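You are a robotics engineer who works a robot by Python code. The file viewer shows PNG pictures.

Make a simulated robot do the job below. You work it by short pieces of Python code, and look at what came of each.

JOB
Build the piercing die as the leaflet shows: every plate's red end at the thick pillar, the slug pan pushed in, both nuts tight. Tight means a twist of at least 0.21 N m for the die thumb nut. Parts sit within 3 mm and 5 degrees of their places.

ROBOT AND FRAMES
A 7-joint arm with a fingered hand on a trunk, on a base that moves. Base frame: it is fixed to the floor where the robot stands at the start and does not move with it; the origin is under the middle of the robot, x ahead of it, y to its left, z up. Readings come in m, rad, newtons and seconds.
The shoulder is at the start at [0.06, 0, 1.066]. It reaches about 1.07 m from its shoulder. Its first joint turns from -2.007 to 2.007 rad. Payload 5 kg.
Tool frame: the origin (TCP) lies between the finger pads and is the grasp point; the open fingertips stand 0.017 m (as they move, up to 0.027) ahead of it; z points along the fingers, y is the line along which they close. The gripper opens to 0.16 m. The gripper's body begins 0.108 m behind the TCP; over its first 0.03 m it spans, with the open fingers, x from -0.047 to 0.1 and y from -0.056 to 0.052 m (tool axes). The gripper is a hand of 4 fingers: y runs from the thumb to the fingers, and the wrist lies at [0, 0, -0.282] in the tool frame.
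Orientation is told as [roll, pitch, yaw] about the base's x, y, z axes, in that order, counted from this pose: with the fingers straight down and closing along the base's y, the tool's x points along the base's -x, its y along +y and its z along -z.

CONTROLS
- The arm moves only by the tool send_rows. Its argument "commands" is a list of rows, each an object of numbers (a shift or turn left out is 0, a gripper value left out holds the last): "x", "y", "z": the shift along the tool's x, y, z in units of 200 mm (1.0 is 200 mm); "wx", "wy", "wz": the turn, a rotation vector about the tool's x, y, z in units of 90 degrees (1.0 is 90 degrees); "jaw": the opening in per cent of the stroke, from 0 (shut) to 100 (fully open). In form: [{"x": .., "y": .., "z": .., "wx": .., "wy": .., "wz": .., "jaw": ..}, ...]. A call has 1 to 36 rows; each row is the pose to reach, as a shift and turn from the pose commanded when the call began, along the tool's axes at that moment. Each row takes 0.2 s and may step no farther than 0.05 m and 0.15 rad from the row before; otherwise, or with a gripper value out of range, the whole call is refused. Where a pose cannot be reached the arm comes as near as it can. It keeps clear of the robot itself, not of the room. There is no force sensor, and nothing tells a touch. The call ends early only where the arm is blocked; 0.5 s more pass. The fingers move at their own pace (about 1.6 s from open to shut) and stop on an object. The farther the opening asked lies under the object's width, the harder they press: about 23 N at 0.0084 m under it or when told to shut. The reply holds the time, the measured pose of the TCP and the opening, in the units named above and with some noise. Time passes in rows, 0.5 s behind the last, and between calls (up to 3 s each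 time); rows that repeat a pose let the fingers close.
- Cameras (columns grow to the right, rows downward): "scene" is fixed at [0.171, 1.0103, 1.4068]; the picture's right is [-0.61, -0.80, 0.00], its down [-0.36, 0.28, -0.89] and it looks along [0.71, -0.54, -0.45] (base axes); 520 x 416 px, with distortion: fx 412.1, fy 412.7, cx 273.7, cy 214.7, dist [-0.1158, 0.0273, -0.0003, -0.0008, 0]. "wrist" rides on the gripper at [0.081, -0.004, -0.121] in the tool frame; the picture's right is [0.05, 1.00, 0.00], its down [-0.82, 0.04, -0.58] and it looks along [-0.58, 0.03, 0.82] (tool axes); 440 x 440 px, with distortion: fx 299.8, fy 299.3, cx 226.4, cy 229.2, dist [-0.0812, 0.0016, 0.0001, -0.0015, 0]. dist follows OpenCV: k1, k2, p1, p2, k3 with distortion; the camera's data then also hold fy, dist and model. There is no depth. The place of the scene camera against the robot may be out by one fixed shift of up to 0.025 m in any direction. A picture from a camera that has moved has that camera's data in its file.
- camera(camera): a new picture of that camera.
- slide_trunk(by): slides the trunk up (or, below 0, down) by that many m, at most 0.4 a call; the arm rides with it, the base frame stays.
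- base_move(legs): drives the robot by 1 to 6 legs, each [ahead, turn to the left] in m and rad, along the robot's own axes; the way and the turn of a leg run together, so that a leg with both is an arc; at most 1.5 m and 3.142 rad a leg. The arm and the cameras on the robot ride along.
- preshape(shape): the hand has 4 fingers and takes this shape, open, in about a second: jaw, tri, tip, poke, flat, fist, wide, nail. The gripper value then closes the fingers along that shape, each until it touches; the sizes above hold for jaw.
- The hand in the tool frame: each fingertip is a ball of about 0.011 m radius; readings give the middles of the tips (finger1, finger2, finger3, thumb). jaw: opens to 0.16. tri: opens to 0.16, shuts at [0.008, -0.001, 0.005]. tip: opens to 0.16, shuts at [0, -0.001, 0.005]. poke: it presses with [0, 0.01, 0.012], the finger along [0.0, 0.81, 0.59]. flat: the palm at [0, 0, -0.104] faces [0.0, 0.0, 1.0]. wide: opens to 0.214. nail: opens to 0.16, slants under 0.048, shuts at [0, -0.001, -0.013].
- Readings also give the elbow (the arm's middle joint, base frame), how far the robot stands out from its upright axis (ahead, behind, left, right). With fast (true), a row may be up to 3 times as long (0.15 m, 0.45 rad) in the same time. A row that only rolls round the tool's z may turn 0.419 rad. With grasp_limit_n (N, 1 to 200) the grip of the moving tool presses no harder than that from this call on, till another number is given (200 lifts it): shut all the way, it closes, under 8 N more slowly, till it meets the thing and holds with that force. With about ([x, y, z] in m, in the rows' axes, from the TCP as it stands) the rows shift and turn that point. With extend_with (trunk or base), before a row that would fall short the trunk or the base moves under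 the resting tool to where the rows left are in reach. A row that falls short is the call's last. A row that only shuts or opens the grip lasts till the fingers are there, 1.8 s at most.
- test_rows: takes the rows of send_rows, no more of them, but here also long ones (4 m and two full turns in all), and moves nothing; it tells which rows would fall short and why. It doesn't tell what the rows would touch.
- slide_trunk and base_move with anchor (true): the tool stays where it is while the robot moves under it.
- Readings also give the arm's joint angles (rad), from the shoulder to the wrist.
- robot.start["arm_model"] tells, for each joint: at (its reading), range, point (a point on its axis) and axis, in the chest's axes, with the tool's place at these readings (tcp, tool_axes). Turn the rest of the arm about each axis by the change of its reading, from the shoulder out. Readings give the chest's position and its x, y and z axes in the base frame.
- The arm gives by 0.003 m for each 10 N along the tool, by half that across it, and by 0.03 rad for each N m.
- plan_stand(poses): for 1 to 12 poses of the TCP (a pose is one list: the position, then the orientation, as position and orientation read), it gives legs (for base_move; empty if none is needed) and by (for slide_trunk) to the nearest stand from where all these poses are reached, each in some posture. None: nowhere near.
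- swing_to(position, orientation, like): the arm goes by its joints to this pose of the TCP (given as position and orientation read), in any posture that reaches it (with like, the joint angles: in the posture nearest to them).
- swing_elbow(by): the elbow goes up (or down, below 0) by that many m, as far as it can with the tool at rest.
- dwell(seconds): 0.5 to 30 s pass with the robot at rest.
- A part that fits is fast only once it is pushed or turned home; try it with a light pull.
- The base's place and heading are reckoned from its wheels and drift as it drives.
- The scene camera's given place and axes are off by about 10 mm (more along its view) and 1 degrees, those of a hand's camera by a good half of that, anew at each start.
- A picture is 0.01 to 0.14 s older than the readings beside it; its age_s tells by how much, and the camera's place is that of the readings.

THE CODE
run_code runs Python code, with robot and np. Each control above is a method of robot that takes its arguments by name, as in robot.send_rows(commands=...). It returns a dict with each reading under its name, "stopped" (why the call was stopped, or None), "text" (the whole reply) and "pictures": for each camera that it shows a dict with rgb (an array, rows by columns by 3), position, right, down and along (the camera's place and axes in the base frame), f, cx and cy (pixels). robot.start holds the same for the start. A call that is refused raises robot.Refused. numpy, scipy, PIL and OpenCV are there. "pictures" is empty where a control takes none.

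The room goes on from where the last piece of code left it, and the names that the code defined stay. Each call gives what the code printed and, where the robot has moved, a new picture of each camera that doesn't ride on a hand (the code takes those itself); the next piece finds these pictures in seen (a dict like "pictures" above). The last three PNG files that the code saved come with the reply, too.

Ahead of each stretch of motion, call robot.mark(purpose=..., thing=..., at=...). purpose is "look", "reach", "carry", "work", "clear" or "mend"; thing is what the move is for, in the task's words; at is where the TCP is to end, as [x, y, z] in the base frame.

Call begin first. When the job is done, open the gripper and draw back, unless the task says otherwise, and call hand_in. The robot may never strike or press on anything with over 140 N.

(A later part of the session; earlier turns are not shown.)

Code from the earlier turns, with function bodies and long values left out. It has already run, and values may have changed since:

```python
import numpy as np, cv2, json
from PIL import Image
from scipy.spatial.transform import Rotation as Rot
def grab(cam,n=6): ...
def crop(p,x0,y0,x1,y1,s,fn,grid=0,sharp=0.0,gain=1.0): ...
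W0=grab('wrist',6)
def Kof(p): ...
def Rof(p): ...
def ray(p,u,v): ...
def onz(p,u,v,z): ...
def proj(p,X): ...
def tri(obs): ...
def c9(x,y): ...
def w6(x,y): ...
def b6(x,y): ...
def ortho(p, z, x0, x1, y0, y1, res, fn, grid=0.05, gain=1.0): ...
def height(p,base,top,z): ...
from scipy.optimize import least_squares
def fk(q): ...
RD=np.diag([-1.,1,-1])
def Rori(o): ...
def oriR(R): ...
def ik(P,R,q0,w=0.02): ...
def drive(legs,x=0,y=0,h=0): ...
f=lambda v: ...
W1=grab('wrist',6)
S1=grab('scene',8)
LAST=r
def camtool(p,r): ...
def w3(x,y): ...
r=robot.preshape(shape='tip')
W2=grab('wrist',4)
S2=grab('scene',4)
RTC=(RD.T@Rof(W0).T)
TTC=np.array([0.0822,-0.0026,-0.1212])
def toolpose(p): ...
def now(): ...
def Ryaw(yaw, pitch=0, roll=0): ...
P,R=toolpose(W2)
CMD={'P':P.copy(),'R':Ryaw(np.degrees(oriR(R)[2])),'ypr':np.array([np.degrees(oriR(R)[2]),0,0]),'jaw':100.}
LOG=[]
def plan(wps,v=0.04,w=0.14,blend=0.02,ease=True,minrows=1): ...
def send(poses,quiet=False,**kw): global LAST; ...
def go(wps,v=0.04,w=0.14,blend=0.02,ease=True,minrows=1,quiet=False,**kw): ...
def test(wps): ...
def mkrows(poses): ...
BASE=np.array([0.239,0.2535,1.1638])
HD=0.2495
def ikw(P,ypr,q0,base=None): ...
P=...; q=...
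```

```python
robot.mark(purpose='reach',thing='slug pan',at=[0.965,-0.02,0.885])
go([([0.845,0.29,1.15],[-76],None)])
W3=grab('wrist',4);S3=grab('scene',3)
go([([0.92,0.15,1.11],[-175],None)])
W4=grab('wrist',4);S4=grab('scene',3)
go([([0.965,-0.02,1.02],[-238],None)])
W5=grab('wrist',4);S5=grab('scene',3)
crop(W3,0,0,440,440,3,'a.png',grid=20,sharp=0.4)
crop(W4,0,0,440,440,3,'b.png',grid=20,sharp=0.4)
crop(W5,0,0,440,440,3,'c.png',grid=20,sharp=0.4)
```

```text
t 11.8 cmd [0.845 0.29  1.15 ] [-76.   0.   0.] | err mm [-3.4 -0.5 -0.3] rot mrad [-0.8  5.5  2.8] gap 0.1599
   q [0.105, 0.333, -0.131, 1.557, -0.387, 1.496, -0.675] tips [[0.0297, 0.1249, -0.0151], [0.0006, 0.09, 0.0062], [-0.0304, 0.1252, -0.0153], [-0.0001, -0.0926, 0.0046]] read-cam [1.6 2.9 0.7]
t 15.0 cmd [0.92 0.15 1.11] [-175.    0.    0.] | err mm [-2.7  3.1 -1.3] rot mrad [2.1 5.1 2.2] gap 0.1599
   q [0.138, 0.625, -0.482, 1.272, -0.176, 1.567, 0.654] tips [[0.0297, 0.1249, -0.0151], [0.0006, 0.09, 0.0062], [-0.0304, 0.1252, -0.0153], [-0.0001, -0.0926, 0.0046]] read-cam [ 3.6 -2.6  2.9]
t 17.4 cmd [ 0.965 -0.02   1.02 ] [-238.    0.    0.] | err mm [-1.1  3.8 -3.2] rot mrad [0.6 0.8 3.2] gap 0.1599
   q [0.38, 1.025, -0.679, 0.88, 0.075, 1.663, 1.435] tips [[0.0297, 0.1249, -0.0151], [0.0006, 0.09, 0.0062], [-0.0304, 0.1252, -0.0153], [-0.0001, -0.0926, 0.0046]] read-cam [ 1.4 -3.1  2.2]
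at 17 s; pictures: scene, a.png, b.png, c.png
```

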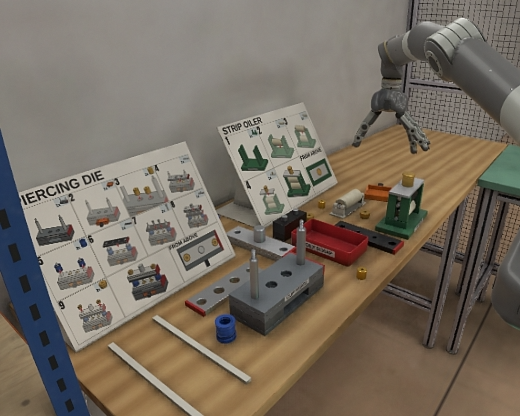

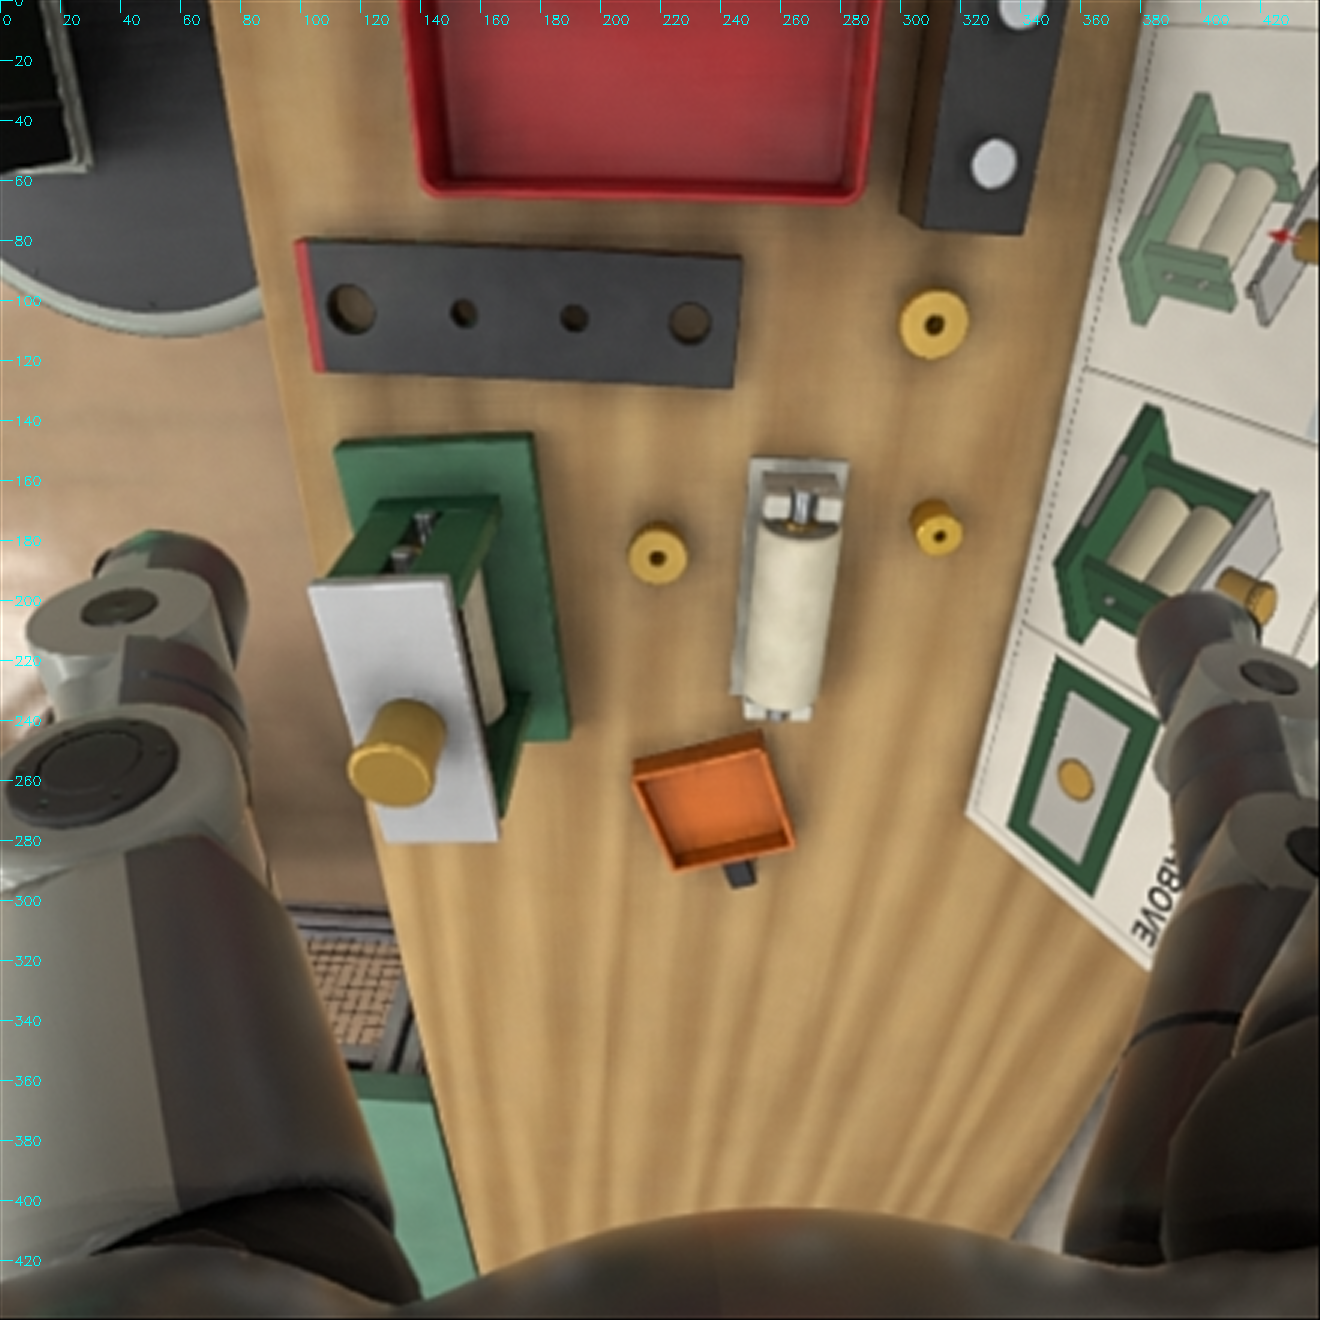

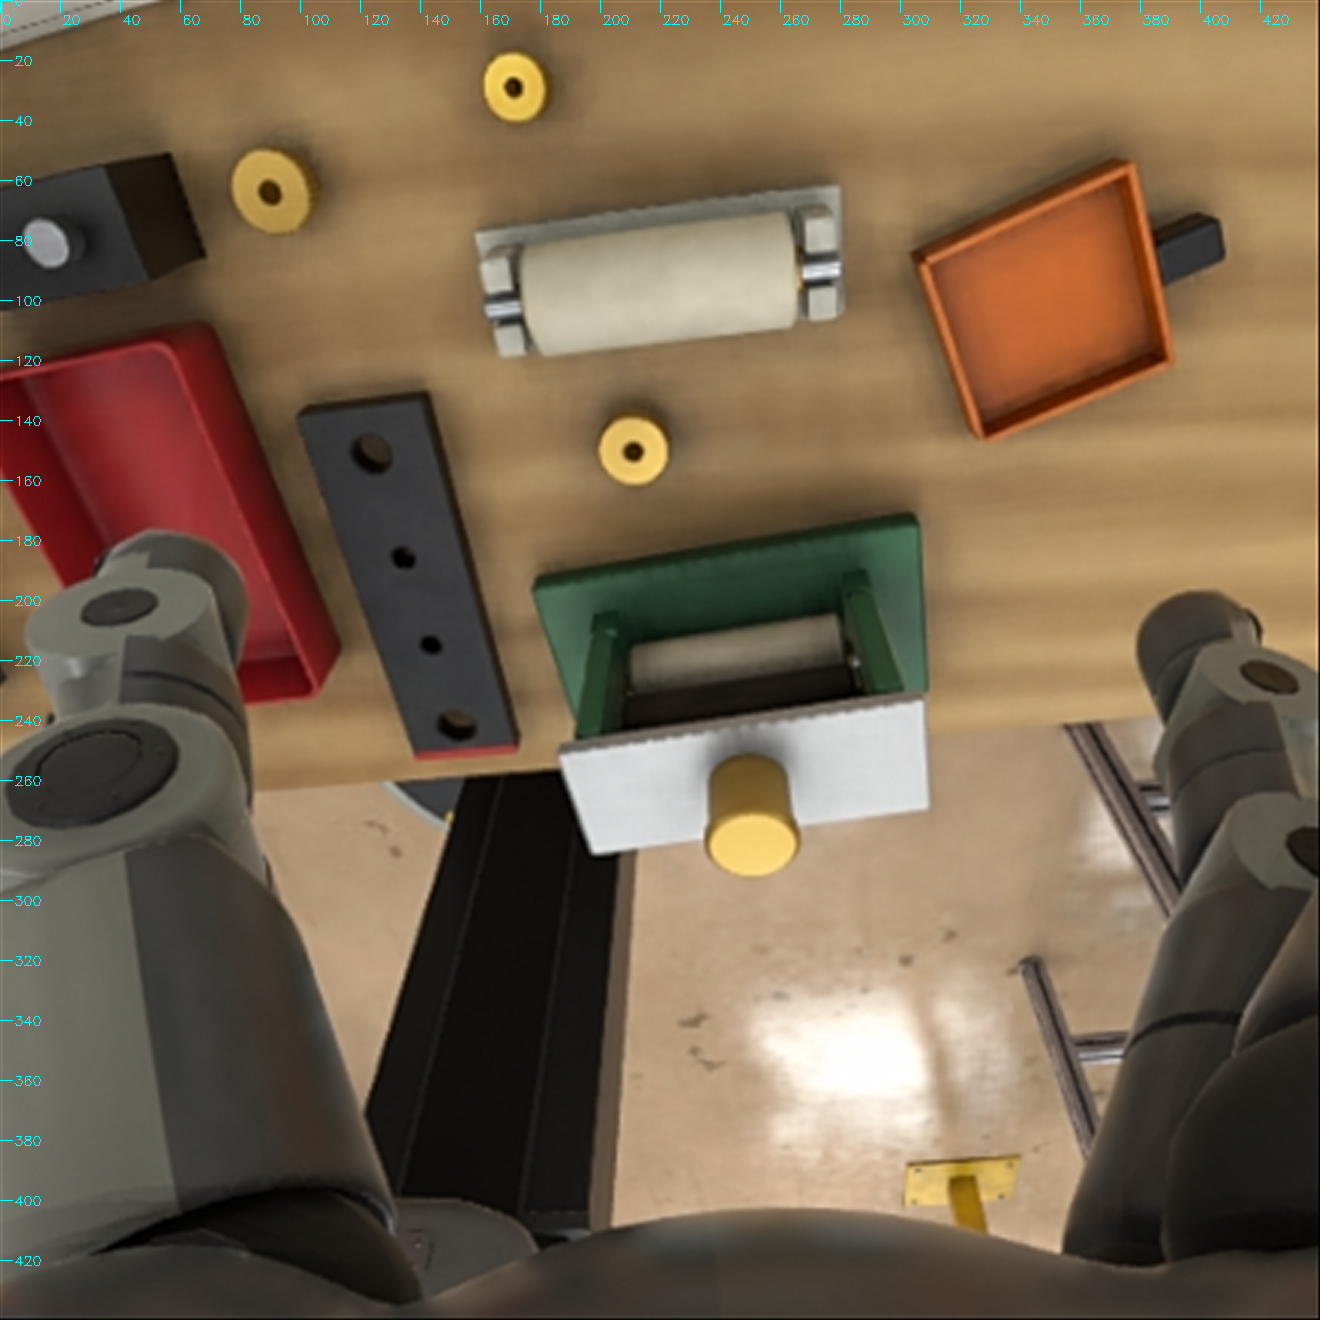

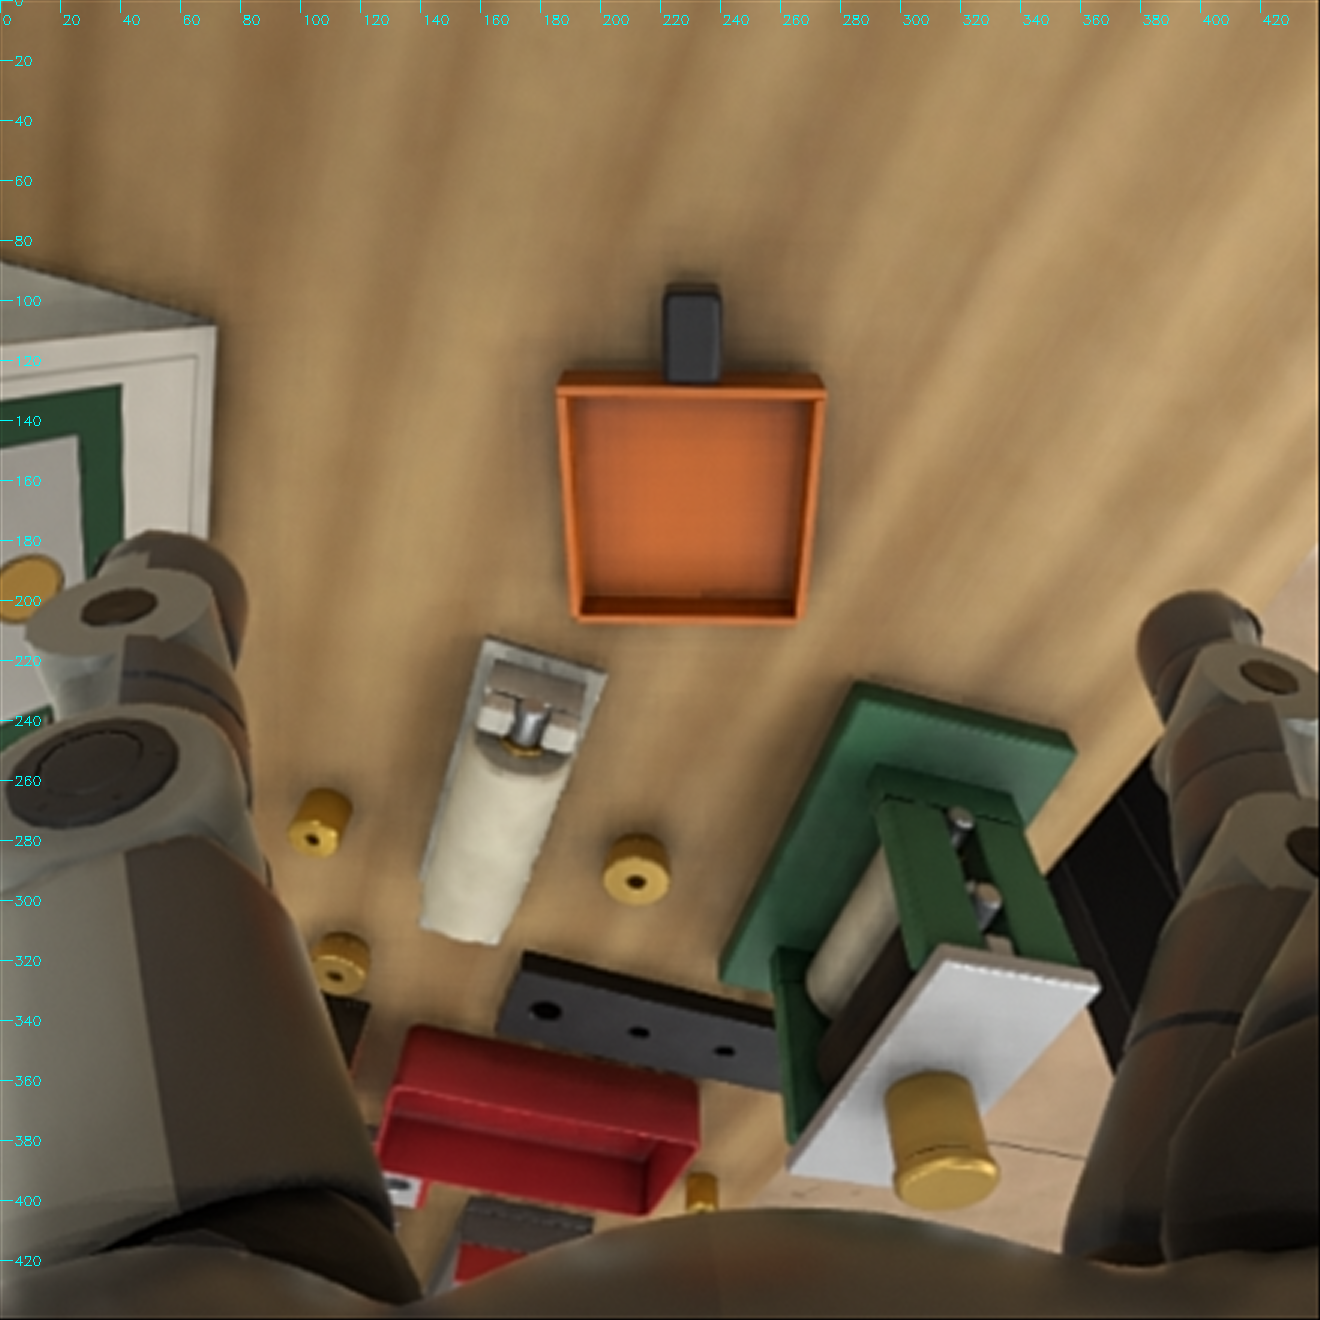

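```python
for c,y,Pm,Rm,r in LOG:
    Rr=Rori(r['orientation'])
    print('read-cmd',np.round((np.array(r['position'])-c)*1000,1),'rot',np.round(Rot.from_matrix(Rr@Ryaw(*y).T).as_rotvec()*1000,1),'| cam rot',np.round(Rot.from_matrix(Rm@Ryaw(*y).T).as_rotvec()*1000,1),r['chest position'],r['chest axes'][0],r['robot x, y, heading'])
    b=np.array(r['chest position']);Rb=np.array(r['chest axes']).T
    p,R,_=fk(np.array(r['joint angles']));print('   fk-cmd',np.round((b+Rb@p-c)*1000,1),np.round(Rot.from_matrix(Rb@R@Ryaw(*y).T).as_rotvec()*1000,1))
def blob(p,u,v,rad,dark=True):
    g=p['rgb'].mean(2) if True else None
    for it in range(4):
        yy,xx=np.mgrid[int(v-rad-2):int(v+rad+3),int(u-rad-2):int(u+rad+3)]
        ok=(yy>=0)&(yy<g.shape[0])&(xx>=0)&(xx<g.shape[1]);yy=yy[ok];xx=xx[ok]
        d=np.hypot(xx-u,yy-v);val=g[yy,xx];ring=val[(d>rad-0.8)&(d<=rad+0.5)];bg=np.median(ring)
        wv=(bg-val) if dark else (val-bg); wv=np.where(d<=rad,wv,0); mx=np.percentile(wv[d<=rad],92)
        wv=np.clip(wv/mx-0.2,0,0.5)
        u=(wv*xx).sum()/wv.sum();v=(wv*yy).sum()/wv.sum()
    return u,v
OBS={}
def add(name,view,x,y,rad=0,s=3,dark=True):
    u,v=x/s,y/s
    if rad:
        u2,v2=blob(VIEWS[view],u,v,rad,dark)
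        if np.hypot(u2-u,v2-v)>1.2: print('far',name,view,u2-u,v2-v)
        else: u,v=u2,v2
    OBS.setdefault(name,{})[view]=(u,v,0.25 if rad else 0.5)
VIEWS={'W1':W1,'W3':W3,'W4':W4,'W5':W5,'S':S1}
for n,vw,x,y,rad in [('nut1','W1',222,261,6),('nut1','W3',657,557,5),('nut1','W4',633,452,6),('nut1','W5',636,882,5),
 ('nut2','W1',495,502,5),('nut2','W3',934,324,6),('nut2','W4',269,192,7),('nut2','W5',334,975,4),
 ('but2','W1',314,535,4),('but2','W3',939,536,4.5),('but2','W4',513,87,6),('but2','W5',312,840,4),
 ('bh1','W3',351,308,11),('bh1','W4',457,724,9),
 ('bh2','W1',453,42,8),('bh2','W3',464,313,7),('bh2','W4',430,645,6),('bh2','W5',724,1051,5),
 ('bh3','W1',460,168,7),('bh3','W3',574,318,7),('bh3','W4',403,557,6),('bh3','W5',639,1032,5),
 ('bh4','W1',469,287,0),('bh4','W3',689,323,0),('bh4','W4',371,453,0),('bh4','W5',545,1011,7),
 ('punchR','W1',617,543,0),('punchR','W3',994,163,0),('punchR','W4',46,243,0),
 ('cup','W3',391,771,0),('cup','W4',752,843,0),('cup','W5',946,1178,0),
 ('leafBR','W3',966,812,0),('leafBR','W5',216,325,0),
 ('pan a','W3',795,848,0),('pan a','W4',1135,164,0),('pan a','W5',556,390,0),
 ('pan b','W3',673,871,0),('pan b','W4',1174,362,0),('pan b','W5',827,393,0),
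 ('pan c','W3',633,775,0),('pan c','W4',981,442,0),('pan c','W5',803,625,0),
 ('pan d','W3',764,749,0),('pan d','W4',915,262,0),('pan d','W5',574,622,0),
 ('cap1','W3',308,585,0),('cap1','W4',558,755,0),
 ('cap2','W1',160,65,0),('cap2','W3',448,582,0),
 ('cap3','W3',498,841,0),('cap3','W4',924,702,0),('cap3','W5',942,961,0),
 ('cap4','W3',387,841,0),('cap4','W4',929,808,0),('cap4','W5',1100,989,0)]:
    add(n,vw,x,y,rad)
OBS.pop('cap1');OBS.pop('cap2')
add('cap2','W1',160,65);add('cap2','W3',448,582);add('cap2','W4',558,755);add('cap2','W5',787,1170)
add('cap1','W3',308,585);add('cap1','W4',591,855)
for n,o in OBS.items():
    X,e=tri([(VIEWS[k],u,v) for k,(u,v,s) in o.items()]);print(n,X,e)
```

```text
read-cmd [-1.8  2.4  0.4] rot [0.2 7.3 3.5] | cam rot [-0.8  5.5  2.8] [0.239, 0.2534, 1.1638] [0.9688, 0.2478, 0.0] [0.2391, 0.2499, 0.243]
   fk-cmd [-0.9  2.2  0.3] [2.5 5.  2.7]
read-cmd [0.9 0.5 1.6] rot [-0.3  3.   1.3] | cam rot [2.1 5.1 2.2] [0.2391, 0.2535, 1.1638] [0.9688, 0.2478, -0.0001] [0.2391, 0.2499, 0.243]
   fk-cmd [-0.2  1.2  1.1] [3.  2.9 2.9]
read-cmd [ 0.3  0.7 -1. ] rot [0.8 0.5 0.7] | cam rot [0.6 0.8 3.2] [0.2392, 0.2534, 1.1638] [0.9688, 0.2478, -0.0002] [0.2391, 0.2499, 0.243]
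   fk-cmd [-0.6  0.2 -2.4] [0.  1.1 2.1]
far bh1 W3 -2.4596885595558717 1.4746714441059368
far bh1 W4 -0.7266042540681497 1.5819465009772955
nut1 [0.861  0.1682 0.8662] [[-4.7, 0.1], [-4.2, -1.1], [-3.6, -0.5], [-3.9, -2.3]]
nut2 [0.9431 0.3136 0.8652] [[-3.5, -0.4], [-5.3, -1.9], [-4.9, -0.5], [-4.0, -1.5]]
but2 [0.988  0.2242 0.8702] [[-3.6, 0.1], [-4.7, -1.8], [-4.9, -0.8], [-4.7, -1.6]]
bh1 [0.7016 0.2405 0.8589] [[-2.4, 1.6], [-1.5, -2.0]]
bh2 [0.7466 0.2553 0.8606] [[-4.8, -0.2], [-4.9, -1.2], [-3.0, 0.0], [-3.1, -2.4]]
bh3 [0.7936 0.2675 0.861 ] [[-4.6, -0.3], [-5.1, -1.4], [-3.3, -0.2], [-3.3, -2.2]]
bh4 [0.8423 0.2804 0.8604] [[-4.3, -0.3], [-4.9, -1.6], [-3.8, -0.0], [-3.5, -2.1]]
punchR [0.9292 0.3794 0.9027] [[-2.9, -0.1], [-4.4, -2.3], [-4.8, -4.2]]
cup [0.7733 0.1056 0.9983] [[-3.3, 2.5], [-1.0, -1.1], [-3.1, -2.0]]
leafBR [1.0966 0.0516 0.8567] [[-3.8, -0.9], [-8.3, -1.1]]
pan a [0.9992 0.0024 0.875 ] [[-3.4, 1.1], [-2.3, -0.5], [-6.3, -2.1]]
pan b [ 0.9341 -0.0423  0.8739] [[-3.1, 1.6], [-1.8, 0.0], [-6.6, -2.3]]
pan c [0.8885 0.0242 0.8713] [[-3.7, 2.2], [-2.2, -0.1], [-5.9, -2.5]]
pan d [0.9531 0.0696 0.8723] [[-4.1, 0.8], [-0.8, -0.6], [-6.1, -1.2]]
cap3 [0.8229 0.0499 0.9687] [[-2.5, 1.9], [-1.0, -0.9], [-3.3, -1.6]]
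cap4 [0.7719 0.0318 0.9685] [[-2.7, 2.4], [-0.9, -0.5], [-4.1, -2.4]]
cap2 [0.7748 0.1824 0.963 ] [[-7.8, -0.2], [-5.5, -1.6], [-3.4, -1.5], [-3.8, -2.8]]
cap1 [0.7266 0.1631 0.9656] [[-2.1, 1.8], [-1.3, -2.2]]
at 17 s; pictures: none, as the robot has not moved
```

```python
TTC=np.array([0.081,-0.004,-0.121])
CMD['P']=CMD['P']+[-0.0015,0.0012,0]
OBS['bh1']={};add('bh1','W3',351,308);add('bh1','W4',457,724)
OBS['cap2'].pop('W1')
for n,(u,v) in {'nut1':c9(672,462),'but2':c9(281,365),'nut2':c9(172,495),'bh1':c9(915,745),'bh2':c9(757,692),'bh3':c9(610,640),'bh4':c9(465,593),'punchR':b6(722,88),'cup':c9(1063,122),'leafBR':c9(425,200),'pan a':c9(703,220),'pan d':c9(668,312),'cap4':c9(1202,174),'cap2':c9(888,280),'cap1':c9(1078,320)}.items(): add(n,'S',u,v,0,1)
for n,(a,b) in {'th_red':(b6(648,323),w3(900,402)),'th_far':(b6(372,220),w3(866,659)),'shank':(b6(505,192),w3(895,572)),'punchL':(b6(655,126),w3(722,547)),'pillarR':(b6(757,148),w3(1253,247)),'leaf1BR':((10+1350/6,135+718/6),w3(998,566)),'leaf2BL':(b6(528,188),w3(732,611)),'leaf2TL':((652/3,380/3),w3(740,1200)),'sh3':(b6(355,508),w3(1189,444))}.items():
    add(n,'S',*a,0,1);add(n,'W1',*b,0,1)
MOUNT=np.zeros(6);SCN=np.zeros(6)
def corr(p,m=None,extra=None):
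    scene=p['rgb'].shape[1]==520
    if m is None: m=SCN if scene else MOUNT
    if extra is not None: m=m+extra
    R=Rof(p).T; R2=R@Rot.from_rotvec(m[3:]).as_matrix()
    q=dict(p);q.update(position=p['position']+R@m[:3],right=R2[:,0],down=R2[:,1],along=R2[:,2]);return q
PTS={};VERR={}
def BA(sp=0.0003,sr=0.0007,verbose=True):
    global MOUNT,SCN
    names=[n for n,o in OBS.items() if len(o)>=2];vs=[k for k in VIEWS if k!='S' and any(k in OBS[n] for n in names)]
    X0=np.array([tri([(corr(VIEWS[k]),u,v) for k,(u,v,s) in OBS[n].items()])[0] for n in names])
    idx={k:[(i,)+OBS[n][k] for i,n in enumerate(names) if k in OBS[n]] for k in vs+['S']}
    idx={k:np.array(v) for k,v in idx.items()}
    def f(x,det=False):
        m=x[:6];s=x[6:12];E=x[12:12+6*len(vs)].reshape(-1,6);X=x[12+6*len(vs):].reshape(-1,3);res=[];D={}
        for j,k in enumerate(vs+['S']):
            p=corr(VIEWS[k],s) if k=='S' else corr(VIEWS[k],m,E[j])
            a=idx[k];e=proj(p,X[a[:,0].astype(int)])-a[:,1:3];D[k]=(a[:,0].astype(int),e);res.append((e/a[:,3:4]).ravel())
        if det: return D
        res+=[(E/np.r_[[sp]*3,[sr]*3]).ravel(),m/np.r_[[0.008]*3,[0.015]*3],s/np.r_[[0.03]*3,[0.03]*3]]
        return np.concatenate(res)
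    s=least_squares(f,np.r_[MOUNT,SCN,np.zeros(6*len(vs)),X0.ravel()],loss='soft_l1',f_scale=2,x_scale=0.001)
    x=s.x;MOUNT=x[:6];SCN=x[6:12];X=x[12+6*len(vs):].reshape(-1,3)
    for j,k in enumerate(vs): VERR[k]=x[12+6*j:18+6*j]
    for n,p in zip(names,X): PTS[n]=p
    C=np.linalg.inv(s.jac.T@s.jac)
    print('mount',MOUNT*1000,'+-',np.sqrt(np.diag(C))[:6]*1000);print('scene',SCN*1000)
    D=f(x,True)
    for k,(i,e) in D.items(): print(k,'rms %.2f'%np.sqrt((e**2).mean()),np.round(VERR.get(k,np.zeros(6))*1000,1),[(names[a],np.round(b,1).tolist()) for a,b in zip(i,e) if np.abs(b).max()>1])
    if verbose:
        for n in names: print(n,PTS[n])
BA()
```

```text
mount [ -1.8621   0.4872  -0.7533  -0.5435 -10.0661  -4.6176] +- [0.9722 4.5537 6.3767 1.5908 2.4471 1.7734]
scene [ 10.1385  28.3764  -7.5788  18.7057 -19.8719  -1.2134]
W1 rms 0.11 [-0.   0.   0.2 -0.2  0.1 -0.1] []
W3 rms 0.37 [-0.1 -0.4  0.1  1.1 -0.4  0.4] [('pan d', [-0.6, -1.4])]
W4 rms 0.30 [ 0.2  0.3 -0.1 -0.7  0.3 -0. ] []
W5 rms 0.27 [-0.1  0.  -0.2 -0.1 -0.1 -0.3] []
S rms 0.28 [0. 0. 0. 0. 0. 0.] [('cap1', [-1.1, -0.1])]
nut1 [0.8607 0.169  0.8709]
nut2 [0.9425 0.3127 0.8708]
but2 [0.9868 0.2239 0.8753]
bh1 [0.6993 0.2437 0.8653]
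bh2 [0.7475 0.2557 0.8662]
bh3 [0.7941 0.2677 0.8666]
bh4 [0.8425 0.2802 0.8662]
punchR [0.926  0.3768 0.9115]
cup [0.7712 0.1089 0.9992]
leafBR [1.0945 0.0516 0.8587]
pan a [0.9976 0.0046 0.8735]
pan b [ 0.9318 -0.0405  0.8716]
pan c [0.886  0.0268 0.8705]
pan d [0.9509 0.0726 0.8702]
cap3 [0.8205 0.0529 0.9685]
cap4 [0.7689 0.0347 0.9682]
cap2 [0.7752 0.1828 0.9676]
cap1 [0.7228 0.1656 0.9681]
th_red [0.8312 0.4899 0.8743]
th_far [0.9726 0.5336 0.875 ]
shank [0.9008 0.5112 0.9115]
punchL [0.9129 0.4254 0.9124]
pillarR [0.7192 0.5308 1.0108]
leaf1BR [0.9013 0.5853 0.8594]
leaf2BL [0.9707 0.4523 0.8659]
leaf2TL [1.1132 0.496  1.12  ]
sh3 [0.8052 0.6452 0.8639]
at 17 s; pictures: none, as the robot has not moved
```

```python
def ballpts(p,C,r,n=60):
    d=C-p['position'];D=np.linalg.norm(d);d=d/D;a=np.cross(d,[0.1,0.2,1]);a/=np.linalg.norm(a);b=np.cross(d,a)
    t=np.linspace(0,2*np.pi,n);rr=r*np.sqrt(1-r*r/D/D)
    return C-d*r*r/D+rr*(np.outer(np.cos(t),a)+np.outer(np.sin(t),b))
def show(p,box,s,fn,curves=(),grid=20,sharp=0.4,gain=1.0,pc=None,gamma=1.0):
    x0,y0,x1,y1=box;pc=corr(p) if pc is None else pc
    pp=p if gamma==1 else dict(p,rgb=255*(p['rgb']/255)**gamma)
    out=crop(pp,x0,y0,x1,y1,s,None,grid,sharp,gain)
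    for c in curves:
        col=(0,255,0)
        if isinstance(c,tuple): c,col=c
        uv=(proj(pc,c)-[x0,y0])*s
        if len(uv)==1: cv2.drawMarker(out,tuple(np.round(uv[0]).astype(int).tolist()),col,0,12,1)
        else: cv2.polylines(out,[np.round(uv*16).astype(np.int32)],False,col,1,cv2.LINE_AA,4)
    if fn: Image.fromarray(out).save(fn)
    return out
def tipcurves(p,tips):
    P,R=toolpose(p);return [ballpts(corr(p),P+R@np.array(t),0.011) for t in tips]
tj=[[0.03, 0.0905, 0.006], [0, 0.0905, 0.006], [-0.03, 0.0905, 0.006], [0, -0.0925, 0.004]]
a=show(W1,(0,150,110,270),7,None,tipcurves(W1,tj));b=show(W1,(340,130,440,290),7,None,tipcurves(W1,tj))
c=show(W4,(0,150,110,270),7,None,tipcurves(W4,tj));d=show(W4,(350,170,440,290),7,None,tipcurves(W4,tj[1:2]))
Image.fromarray(np.hstack([c,d])).save('a.png');Image.fromarray(b).save('b.png')
P,R=toolpose(W1)
show(S1,(270,60,380,150),10,'c.png',[ballpts(corr(S1),P+R@np.array(t),0.011) for t in tj])
```

```text
at 17 s; pictures: a.png, b.png, c.png
```

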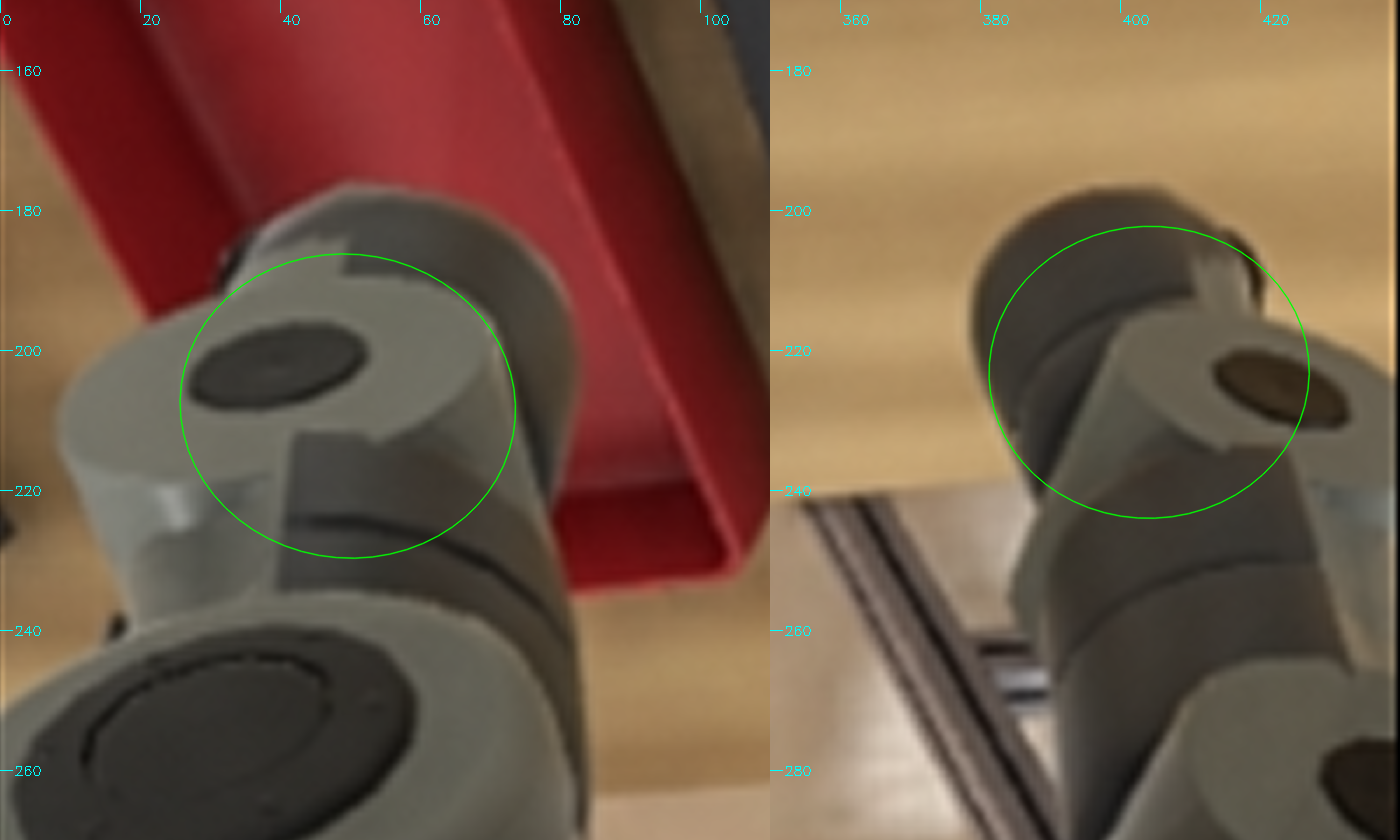

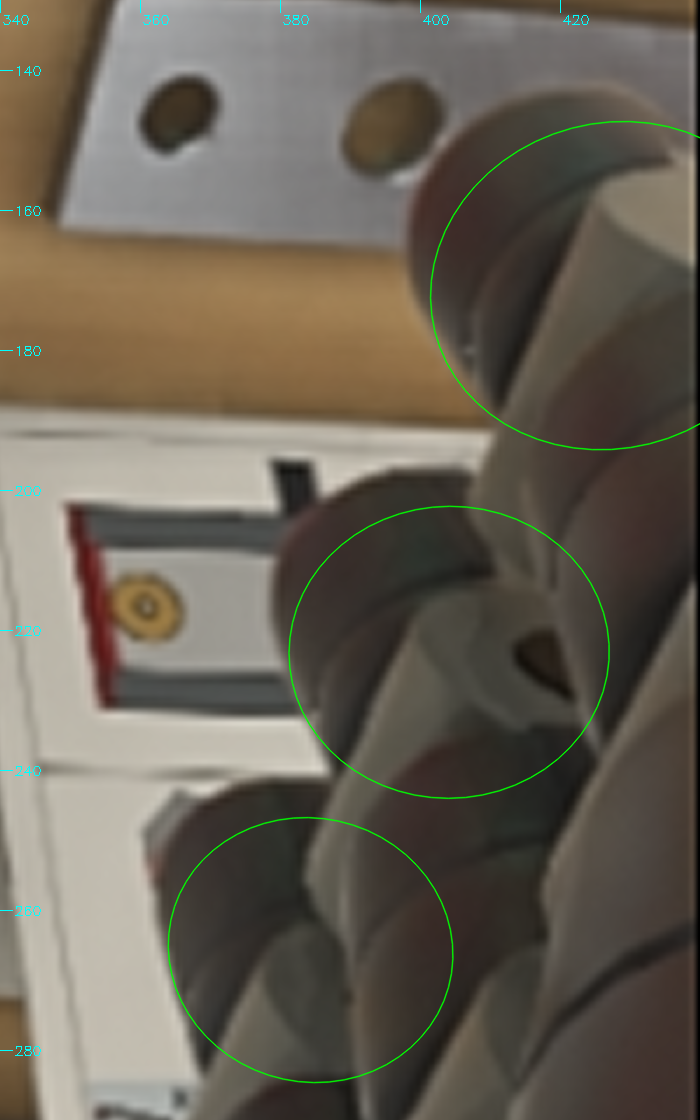

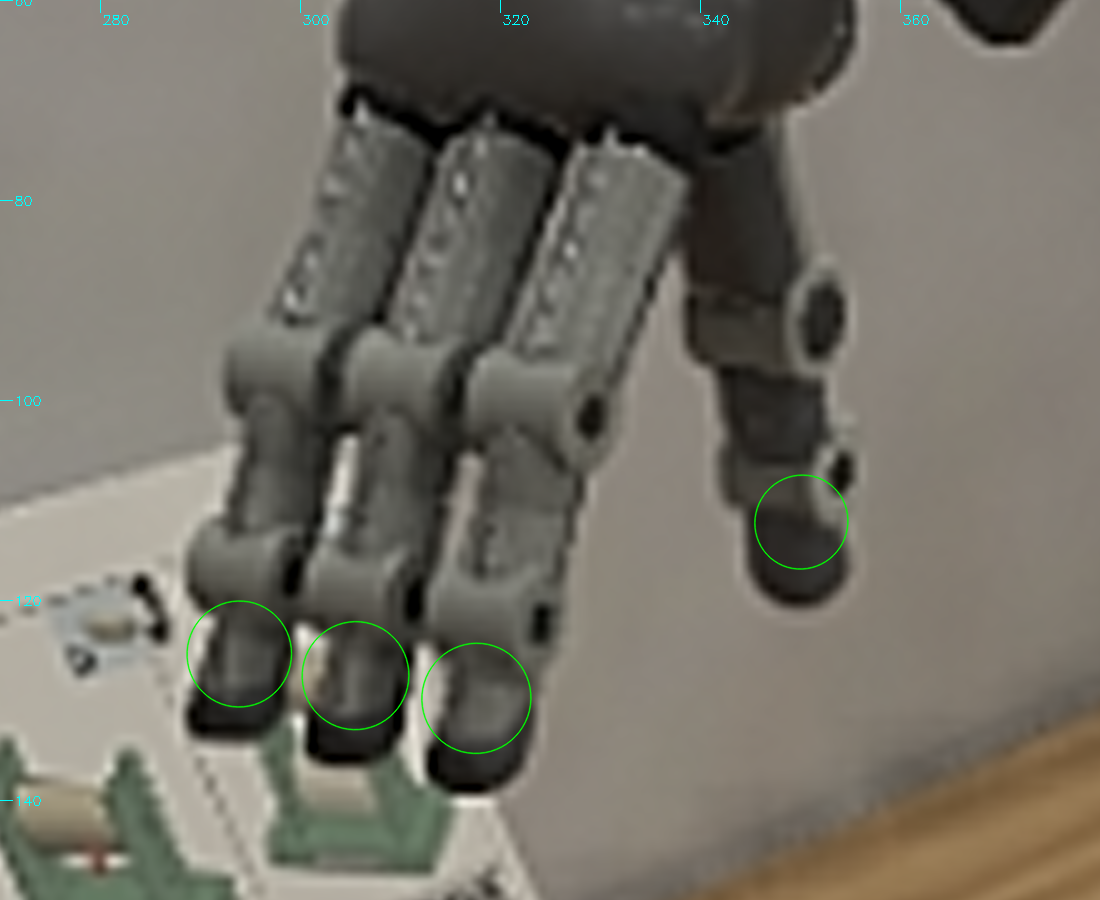

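```python
def tipres(m):
    p=corr(W4,m);P,R=toolpose(W4);out=[]
    for t,r,uin,vtop,sg in (([0,0.0905,0.006],0.011,378.7,196.7,-1),([0,-0.0925,0.004],0.013,82.5,176.3,1),([0.03,0.0905,0.006],0.011,398.2,142.5,-1)):
        uv=proj(p,ballpts(p,P+R@np.array(t),r,120))
        out+=[(uv[:,0].max() if sg>0 else uv[:,0].min())-uin,uv[:,1].min()-vtop]
    return np.array(out)
def BA(sp=0.0003,sr=0.0007,verbose=True,stip=1.2):
    global MOUNT,SCN
    names=[n for n,o in OBS.items() if len(o)>=2];vs=[k for k in VIEWS if k!='S' and any(k in OBS[n] for n in names)]
    X0=np.array([tri([(corr(VIEWS[k]),u,v) for k,(u,v,s) in OBS[n].items()])[0] for n in names])
    idx={k:np.array([(i,)+OBS[n][k] for i,n in enumerate(names) if k in OBS[n]]) for k in vs+['S']}
    def f(x,det=False):
        m=x[:6];s=x[6:12];E=x[12:12+6*len(vs)].reshape(-1,6);X=x[12+6*len(vs):].reshape(-1,3);res=[];D={}
        for j,k in enumerate(vs+['S']):
            p=corr(VIEWS[k],s) if k=='S' else corr(VIEWS[k],m,E[j])
            a=idx[k];e=proj(p,X[a[:,0].astype(int)])-a[:,1:3];D[k]=(a[:,0].astype(int),e);res.append((e/a[:,3:4]).ravel())
        if det: return D
        res+=[(E/np.r_[[sp]*3,[sr]*3]).ravel(),m/np.r_[[0.008]*3,[0.015]*3],s/np.r_[[0.03]*3,[0.03]*3],tipres(m)/stip]
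        return np.concatenate(res)
    s=least_squares(f,np.r_[MOUNT,SCN,np.zeros(6*len(vs)),X0.ravel()],loss='soft_l1',f_scale=2,x_scale=0.001,max_nfev=25)
    x=s.x;MOUNT=x[:6];SCN=x[6:12];X=x[12+6*len(vs):].reshape(-1,3)
    for j,k in enumerate(vs): VERR[k]=x[12+6*j:18+6*j]
    for n,p in zip(names,X): PTS[n]=p
    C=np.linalg.inv(s.jac.T@s.jac)
    print('mount',MOUNT*1000,'+-',np.sqrt(np.diag(C))[:6]*1000,'tool',RTC@MOUNT[:3]*1000);print('scene',SCN*1000,'tips',tipres(MOUNT))
    D=f(x,True)
    for k,(i,e) in D.items(): print(k,'rms %.2f'%np.sqrt((e**2).mean()),np.round(VERR.get(k,np.zeros(6))*1000,1),[(names[a],np.round(b,1).tolist()) for a,b in zip(i,e) if np.abs(b).max()>1])
    if verbose:
        for n in names: print(n,PTS[n])
add('hand a','W5',665,290);add('hand b','W5',721,290);add('hand a','W4',1217,222);add('hand b','W4',1225,258);add('hand a','W3',757,884);add('hand b','W3',733,888)
add('oilbase1','W3',532,432);add('oilbase1','W4',537,578);
add('oilbase2','W4',912,513);add('oilbase2','W5',855,680)
add('crad1','W4',838,186);add('crad1','W5',486,637)
add('holderB','W3',900,212);add('holderB','W4',206,258);add('holderB','W1',579,459)
BA()
show(W5,(170,80,290,220),9,'a.png')
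show(W4,(290,40,420,160),9,'b.png')
```

```text
mount [-2.4452  4.1514 -4.6059  1.3496 -8.8016 -5.1183] +- [0.6168 0.4505 0.7008 1.2627 1.7015 1.5691] tool [-0.864  -2.403  -6.1568]
scene [ 10.476   24.1975  -9.6508  18.7724 -20.1397  -2.3049] tips [-0.357   0.0568 -0.5223  0.3705 -0.5257  0.1186]
W1 rms 0.13 [ 0.  -0.   0.2 -0.1  0.2  0. ] []
W3 rms 0.35 [-0.  -0.5  0.1  1.1 -0.4  0.3] [('pan d', [-0.6, -1.2])]
W4 rms 0.36 [ 0.3  0.3 -0.2 -0.5  0.6 -0.1] [('hand a', [0.5, -1.2])]
W5 rms 0.28 [-0.1  0.1 -0.2 -0.3 -0.3 -0.2] []
S rms 0.28 [0. 0. 0. 0. 0. 0.] [('cap1', [-1.1, -0.1])]
nut1 [0.8608 0.169  0.876 ]
nut2 [0.9423 0.3128 0.8757]
but2 [0.9867 0.2241 0.8803]
bh1 [0.6993 0.2435 0.8701]
bh2 [0.7475 0.2555 0.8711]
bh3 [0.7941 0.2676 0.8715]
bh4 [0.8424 0.2802 0.8711]
punchR [0.9257 0.3768 0.9167]
cup [0.7714 0.109  1.0044]
leafBR [1.0944 0.0521 0.8638]
pan a [0.9977 0.005  0.8789]
pan b [ 0.9319 -0.0402  0.8769]
pan c [0.8862 0.027  0.8757]
pan d [0.951  0.0728 0.8755]
cap3 [0.8207 0.0532 0.9737]
cap4 [0.7692 0.035  0.9734]
cap2 [0.7753 0.1827 0.9727]
cap1 [0.7229 0.1655 0.9732]
th_red [0.831  0.4899 0.8792]
th_far [0.9723 0.5337 0.8798]
shank [0.9006 0.5112 0.9163]
punchL [0.9128 0.4254 0.9172]
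pillarR [0.7191 0.5308 1.0156]
leaf1BR [0.901  0.5853 0.8642]
leaf2BL [0.9704 0.4523 0.8707]
leaf2TL [1.1133 0.4961 1.1245]
sh3 [0.8048 0.6453 0.8688]
hand a [ 0.9866 -0.0358  0.8748]
hand b [ 0.974  -0.045   0.8743]
oilbase1 [0.7864 0.2075 0.8603]
oilbase2 [0.8451 0.0411 0.8596]
crad1 [0.9708 0.1055 0.8611]
holderB [0.9132 0.3483 0.8593]
at 17 s; pictures: a.png, b.png
```

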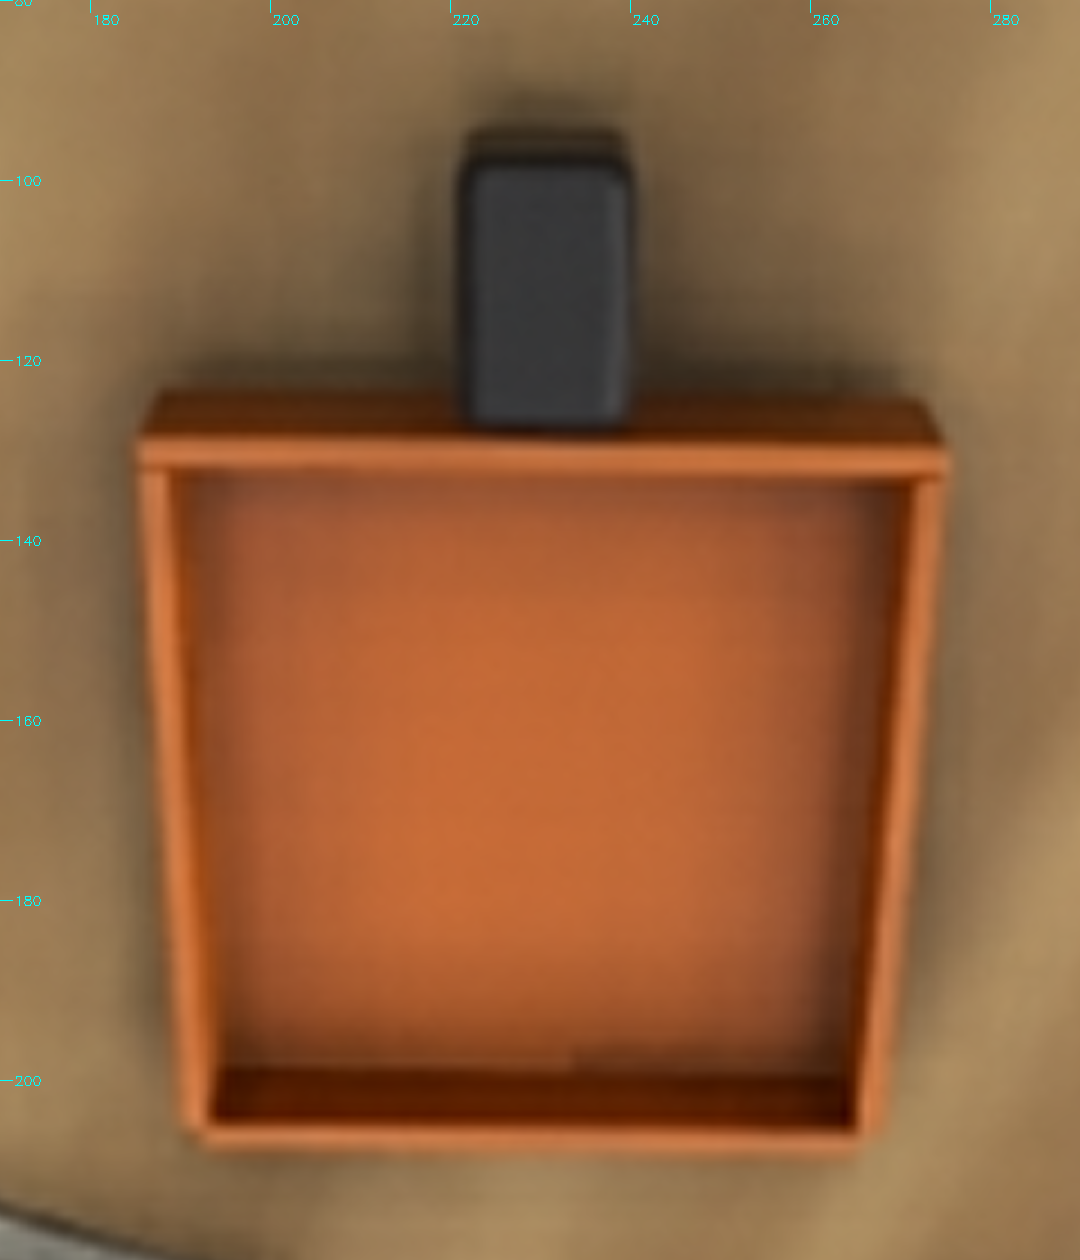

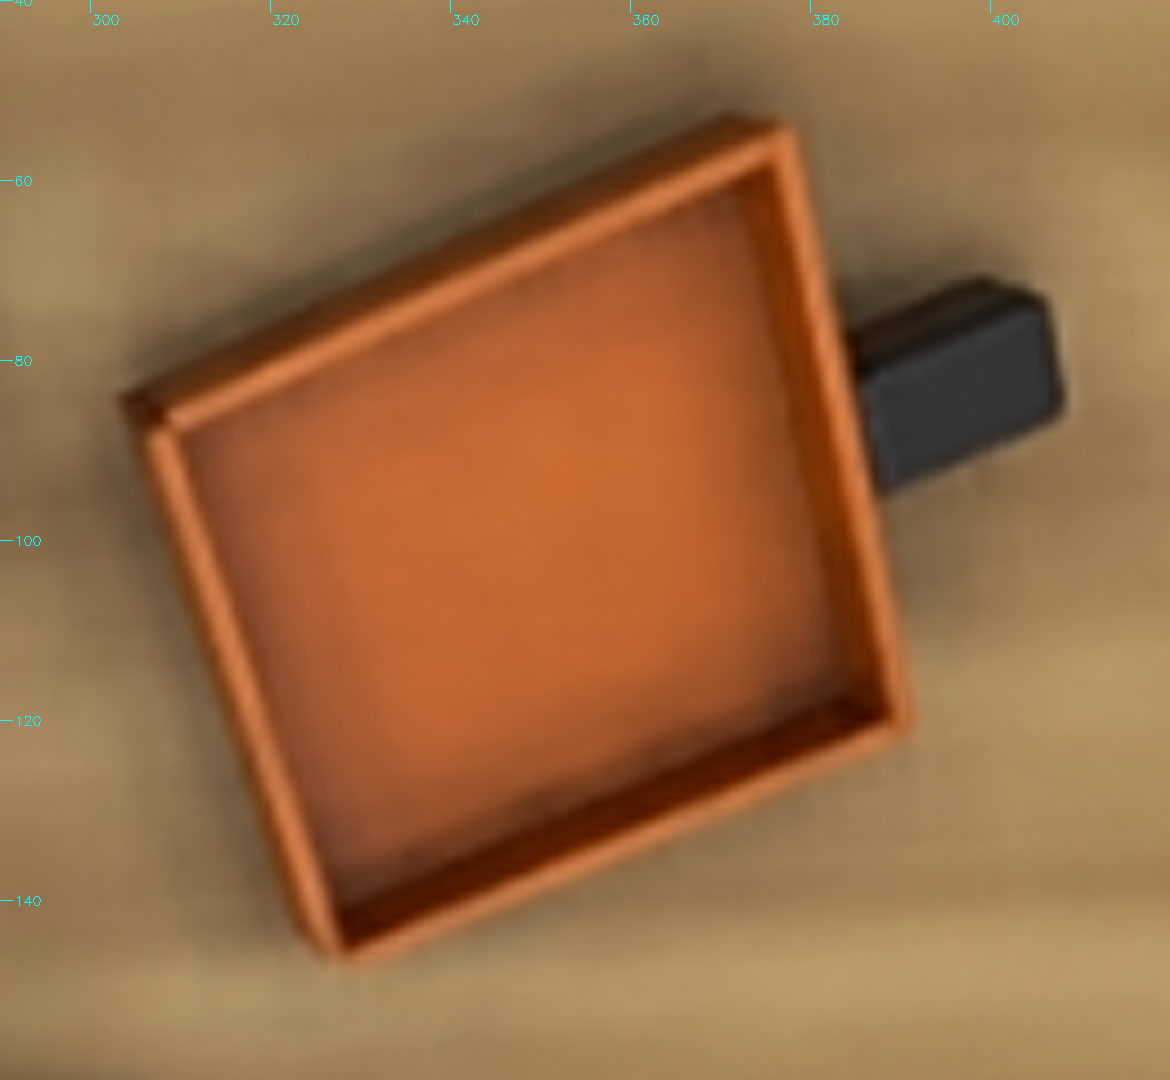

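```python
ZT=0.860
def cv(k): return corr(VIEWS[k],None,VERR.get(k)) if k!='S' else corr(VIEWS[k])
def a9(x,y): return (170+x/9,80+y/9)
for z in (0.876,0.878):
    c=np.array([onz(cv('W5'),*a9(*p),z) for p in ((136,436),(951,446),(886,1158),(181,1150))]);print(c,np.linalg.norm(c-np.roll(c,1,0),axis=1))
    d=(c[2]+c[3]-c[0]-c[1]);e=c[1]-c[0]+c[2]-c[3];print(np.degrees(np.arctan2(d[1],d[0])),np.degrees(np.arctan2(e[1],e[0]))%360-90,c.mean(0))
    c4=np.array([onz(cv('W4'),290+x/9,40+y/9,z) for x,y in ((795,122),(918,735),(328,975),(143,422))]);print(c4.mean(0))
print('bottom',onz(cv('W5'),*a9(160,392),ZT),onz(cv('W5'),*a9(918,398),ZT))
h=np.array([onz(cv('W5'),*a9(*p),0.875) for p in ((459,160),(635,160),(632,432),(462,432))]);print(h,h.mean(0),np.linalg.norm(h-np.roll(h,1,0),axis=1))
# die from the corrected scene camera
Sc=cv('S')
for k,p in {'FL':b6(538,842),'FR':b6(888,545),'BL':b6(328,703)}.items(): print(k,onz(Sc,*p,ZT))
hs=height(Sc,b6(538,842),b6(535,705),ZT)[0];print(hs)
for k,p in {'FL':b6(535,705),'FR':b6(895,420),'BL':b6(320,595),'pl':b6(478,610),'pr':b6(751,406),'h1':b6(577,536),'h2':b6(665,470)}.items(): print(k,onz(Sc,*p,ZT+hs))
show(S1,(255,265,330,340),16,'a.png',grid=10,gamma=0.7)
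```

```text
[[ 0.9985  0.005   0.876 ]
 [ 0.9319 -0.0411  0.876 ]
 [ 0.8843  0.0268  0.876 ]
 [ 0.9516  0.0735  0.876 ]] [0.083  0.081  0.0829 0.0819]
124.72788882534059 124.73734996048526 [0.9416 0.0161 0.876 ]
[0.942  0.0155 0.876 ]
[[ 0.9986  0.0044  0.878 ]
 [ 0.9325 -0.0414  0.878 ]
 [ 0.8853  0.026   0.878 ]
 [ 0.952   0.0723  0.878 ]] [0.0824 0.0804 0.0823 0.0813]
124.7278888253406 124.73734996048518 [0.9421 0.0153 0.878 ]
[0.9423 0.0163 0.878 ]
bottom [0.998  0.0048 0.86  ] [ 0.9332 -0.0405  0.86  ]
[[ 0.987  -0.0349  0.875 ]
 [ 0.9735 -0.0445  0.875 ]
 [ 0.9583 -0.0235  0.875 ]
 [ 0.9721 -0.0137  0.875 ]] [ 0.9727 -0.0291  0.875 ] [0.026  0.0166 0.0259 0.0169]
FL [0.6292 0.6873 0.86  ]
FR [0.68   0.4965 0.86  ]
BL [0.7251 0.705  0.86  ]
0.053774774529145364
FL [0.6292 0.6873 0.9138]
FR [0.68   0.4967 0.9138]
BL [0.7139 0.7111 0.9138]
pl [0.6777 0.6751 0.9138]
pr [0.7177 0.5314 0.9138]
h1 [0.6912 0.627  0.9138]
h2 [0.7042 0.5805 0.9138]
at 17 s; pictures: a.png
```

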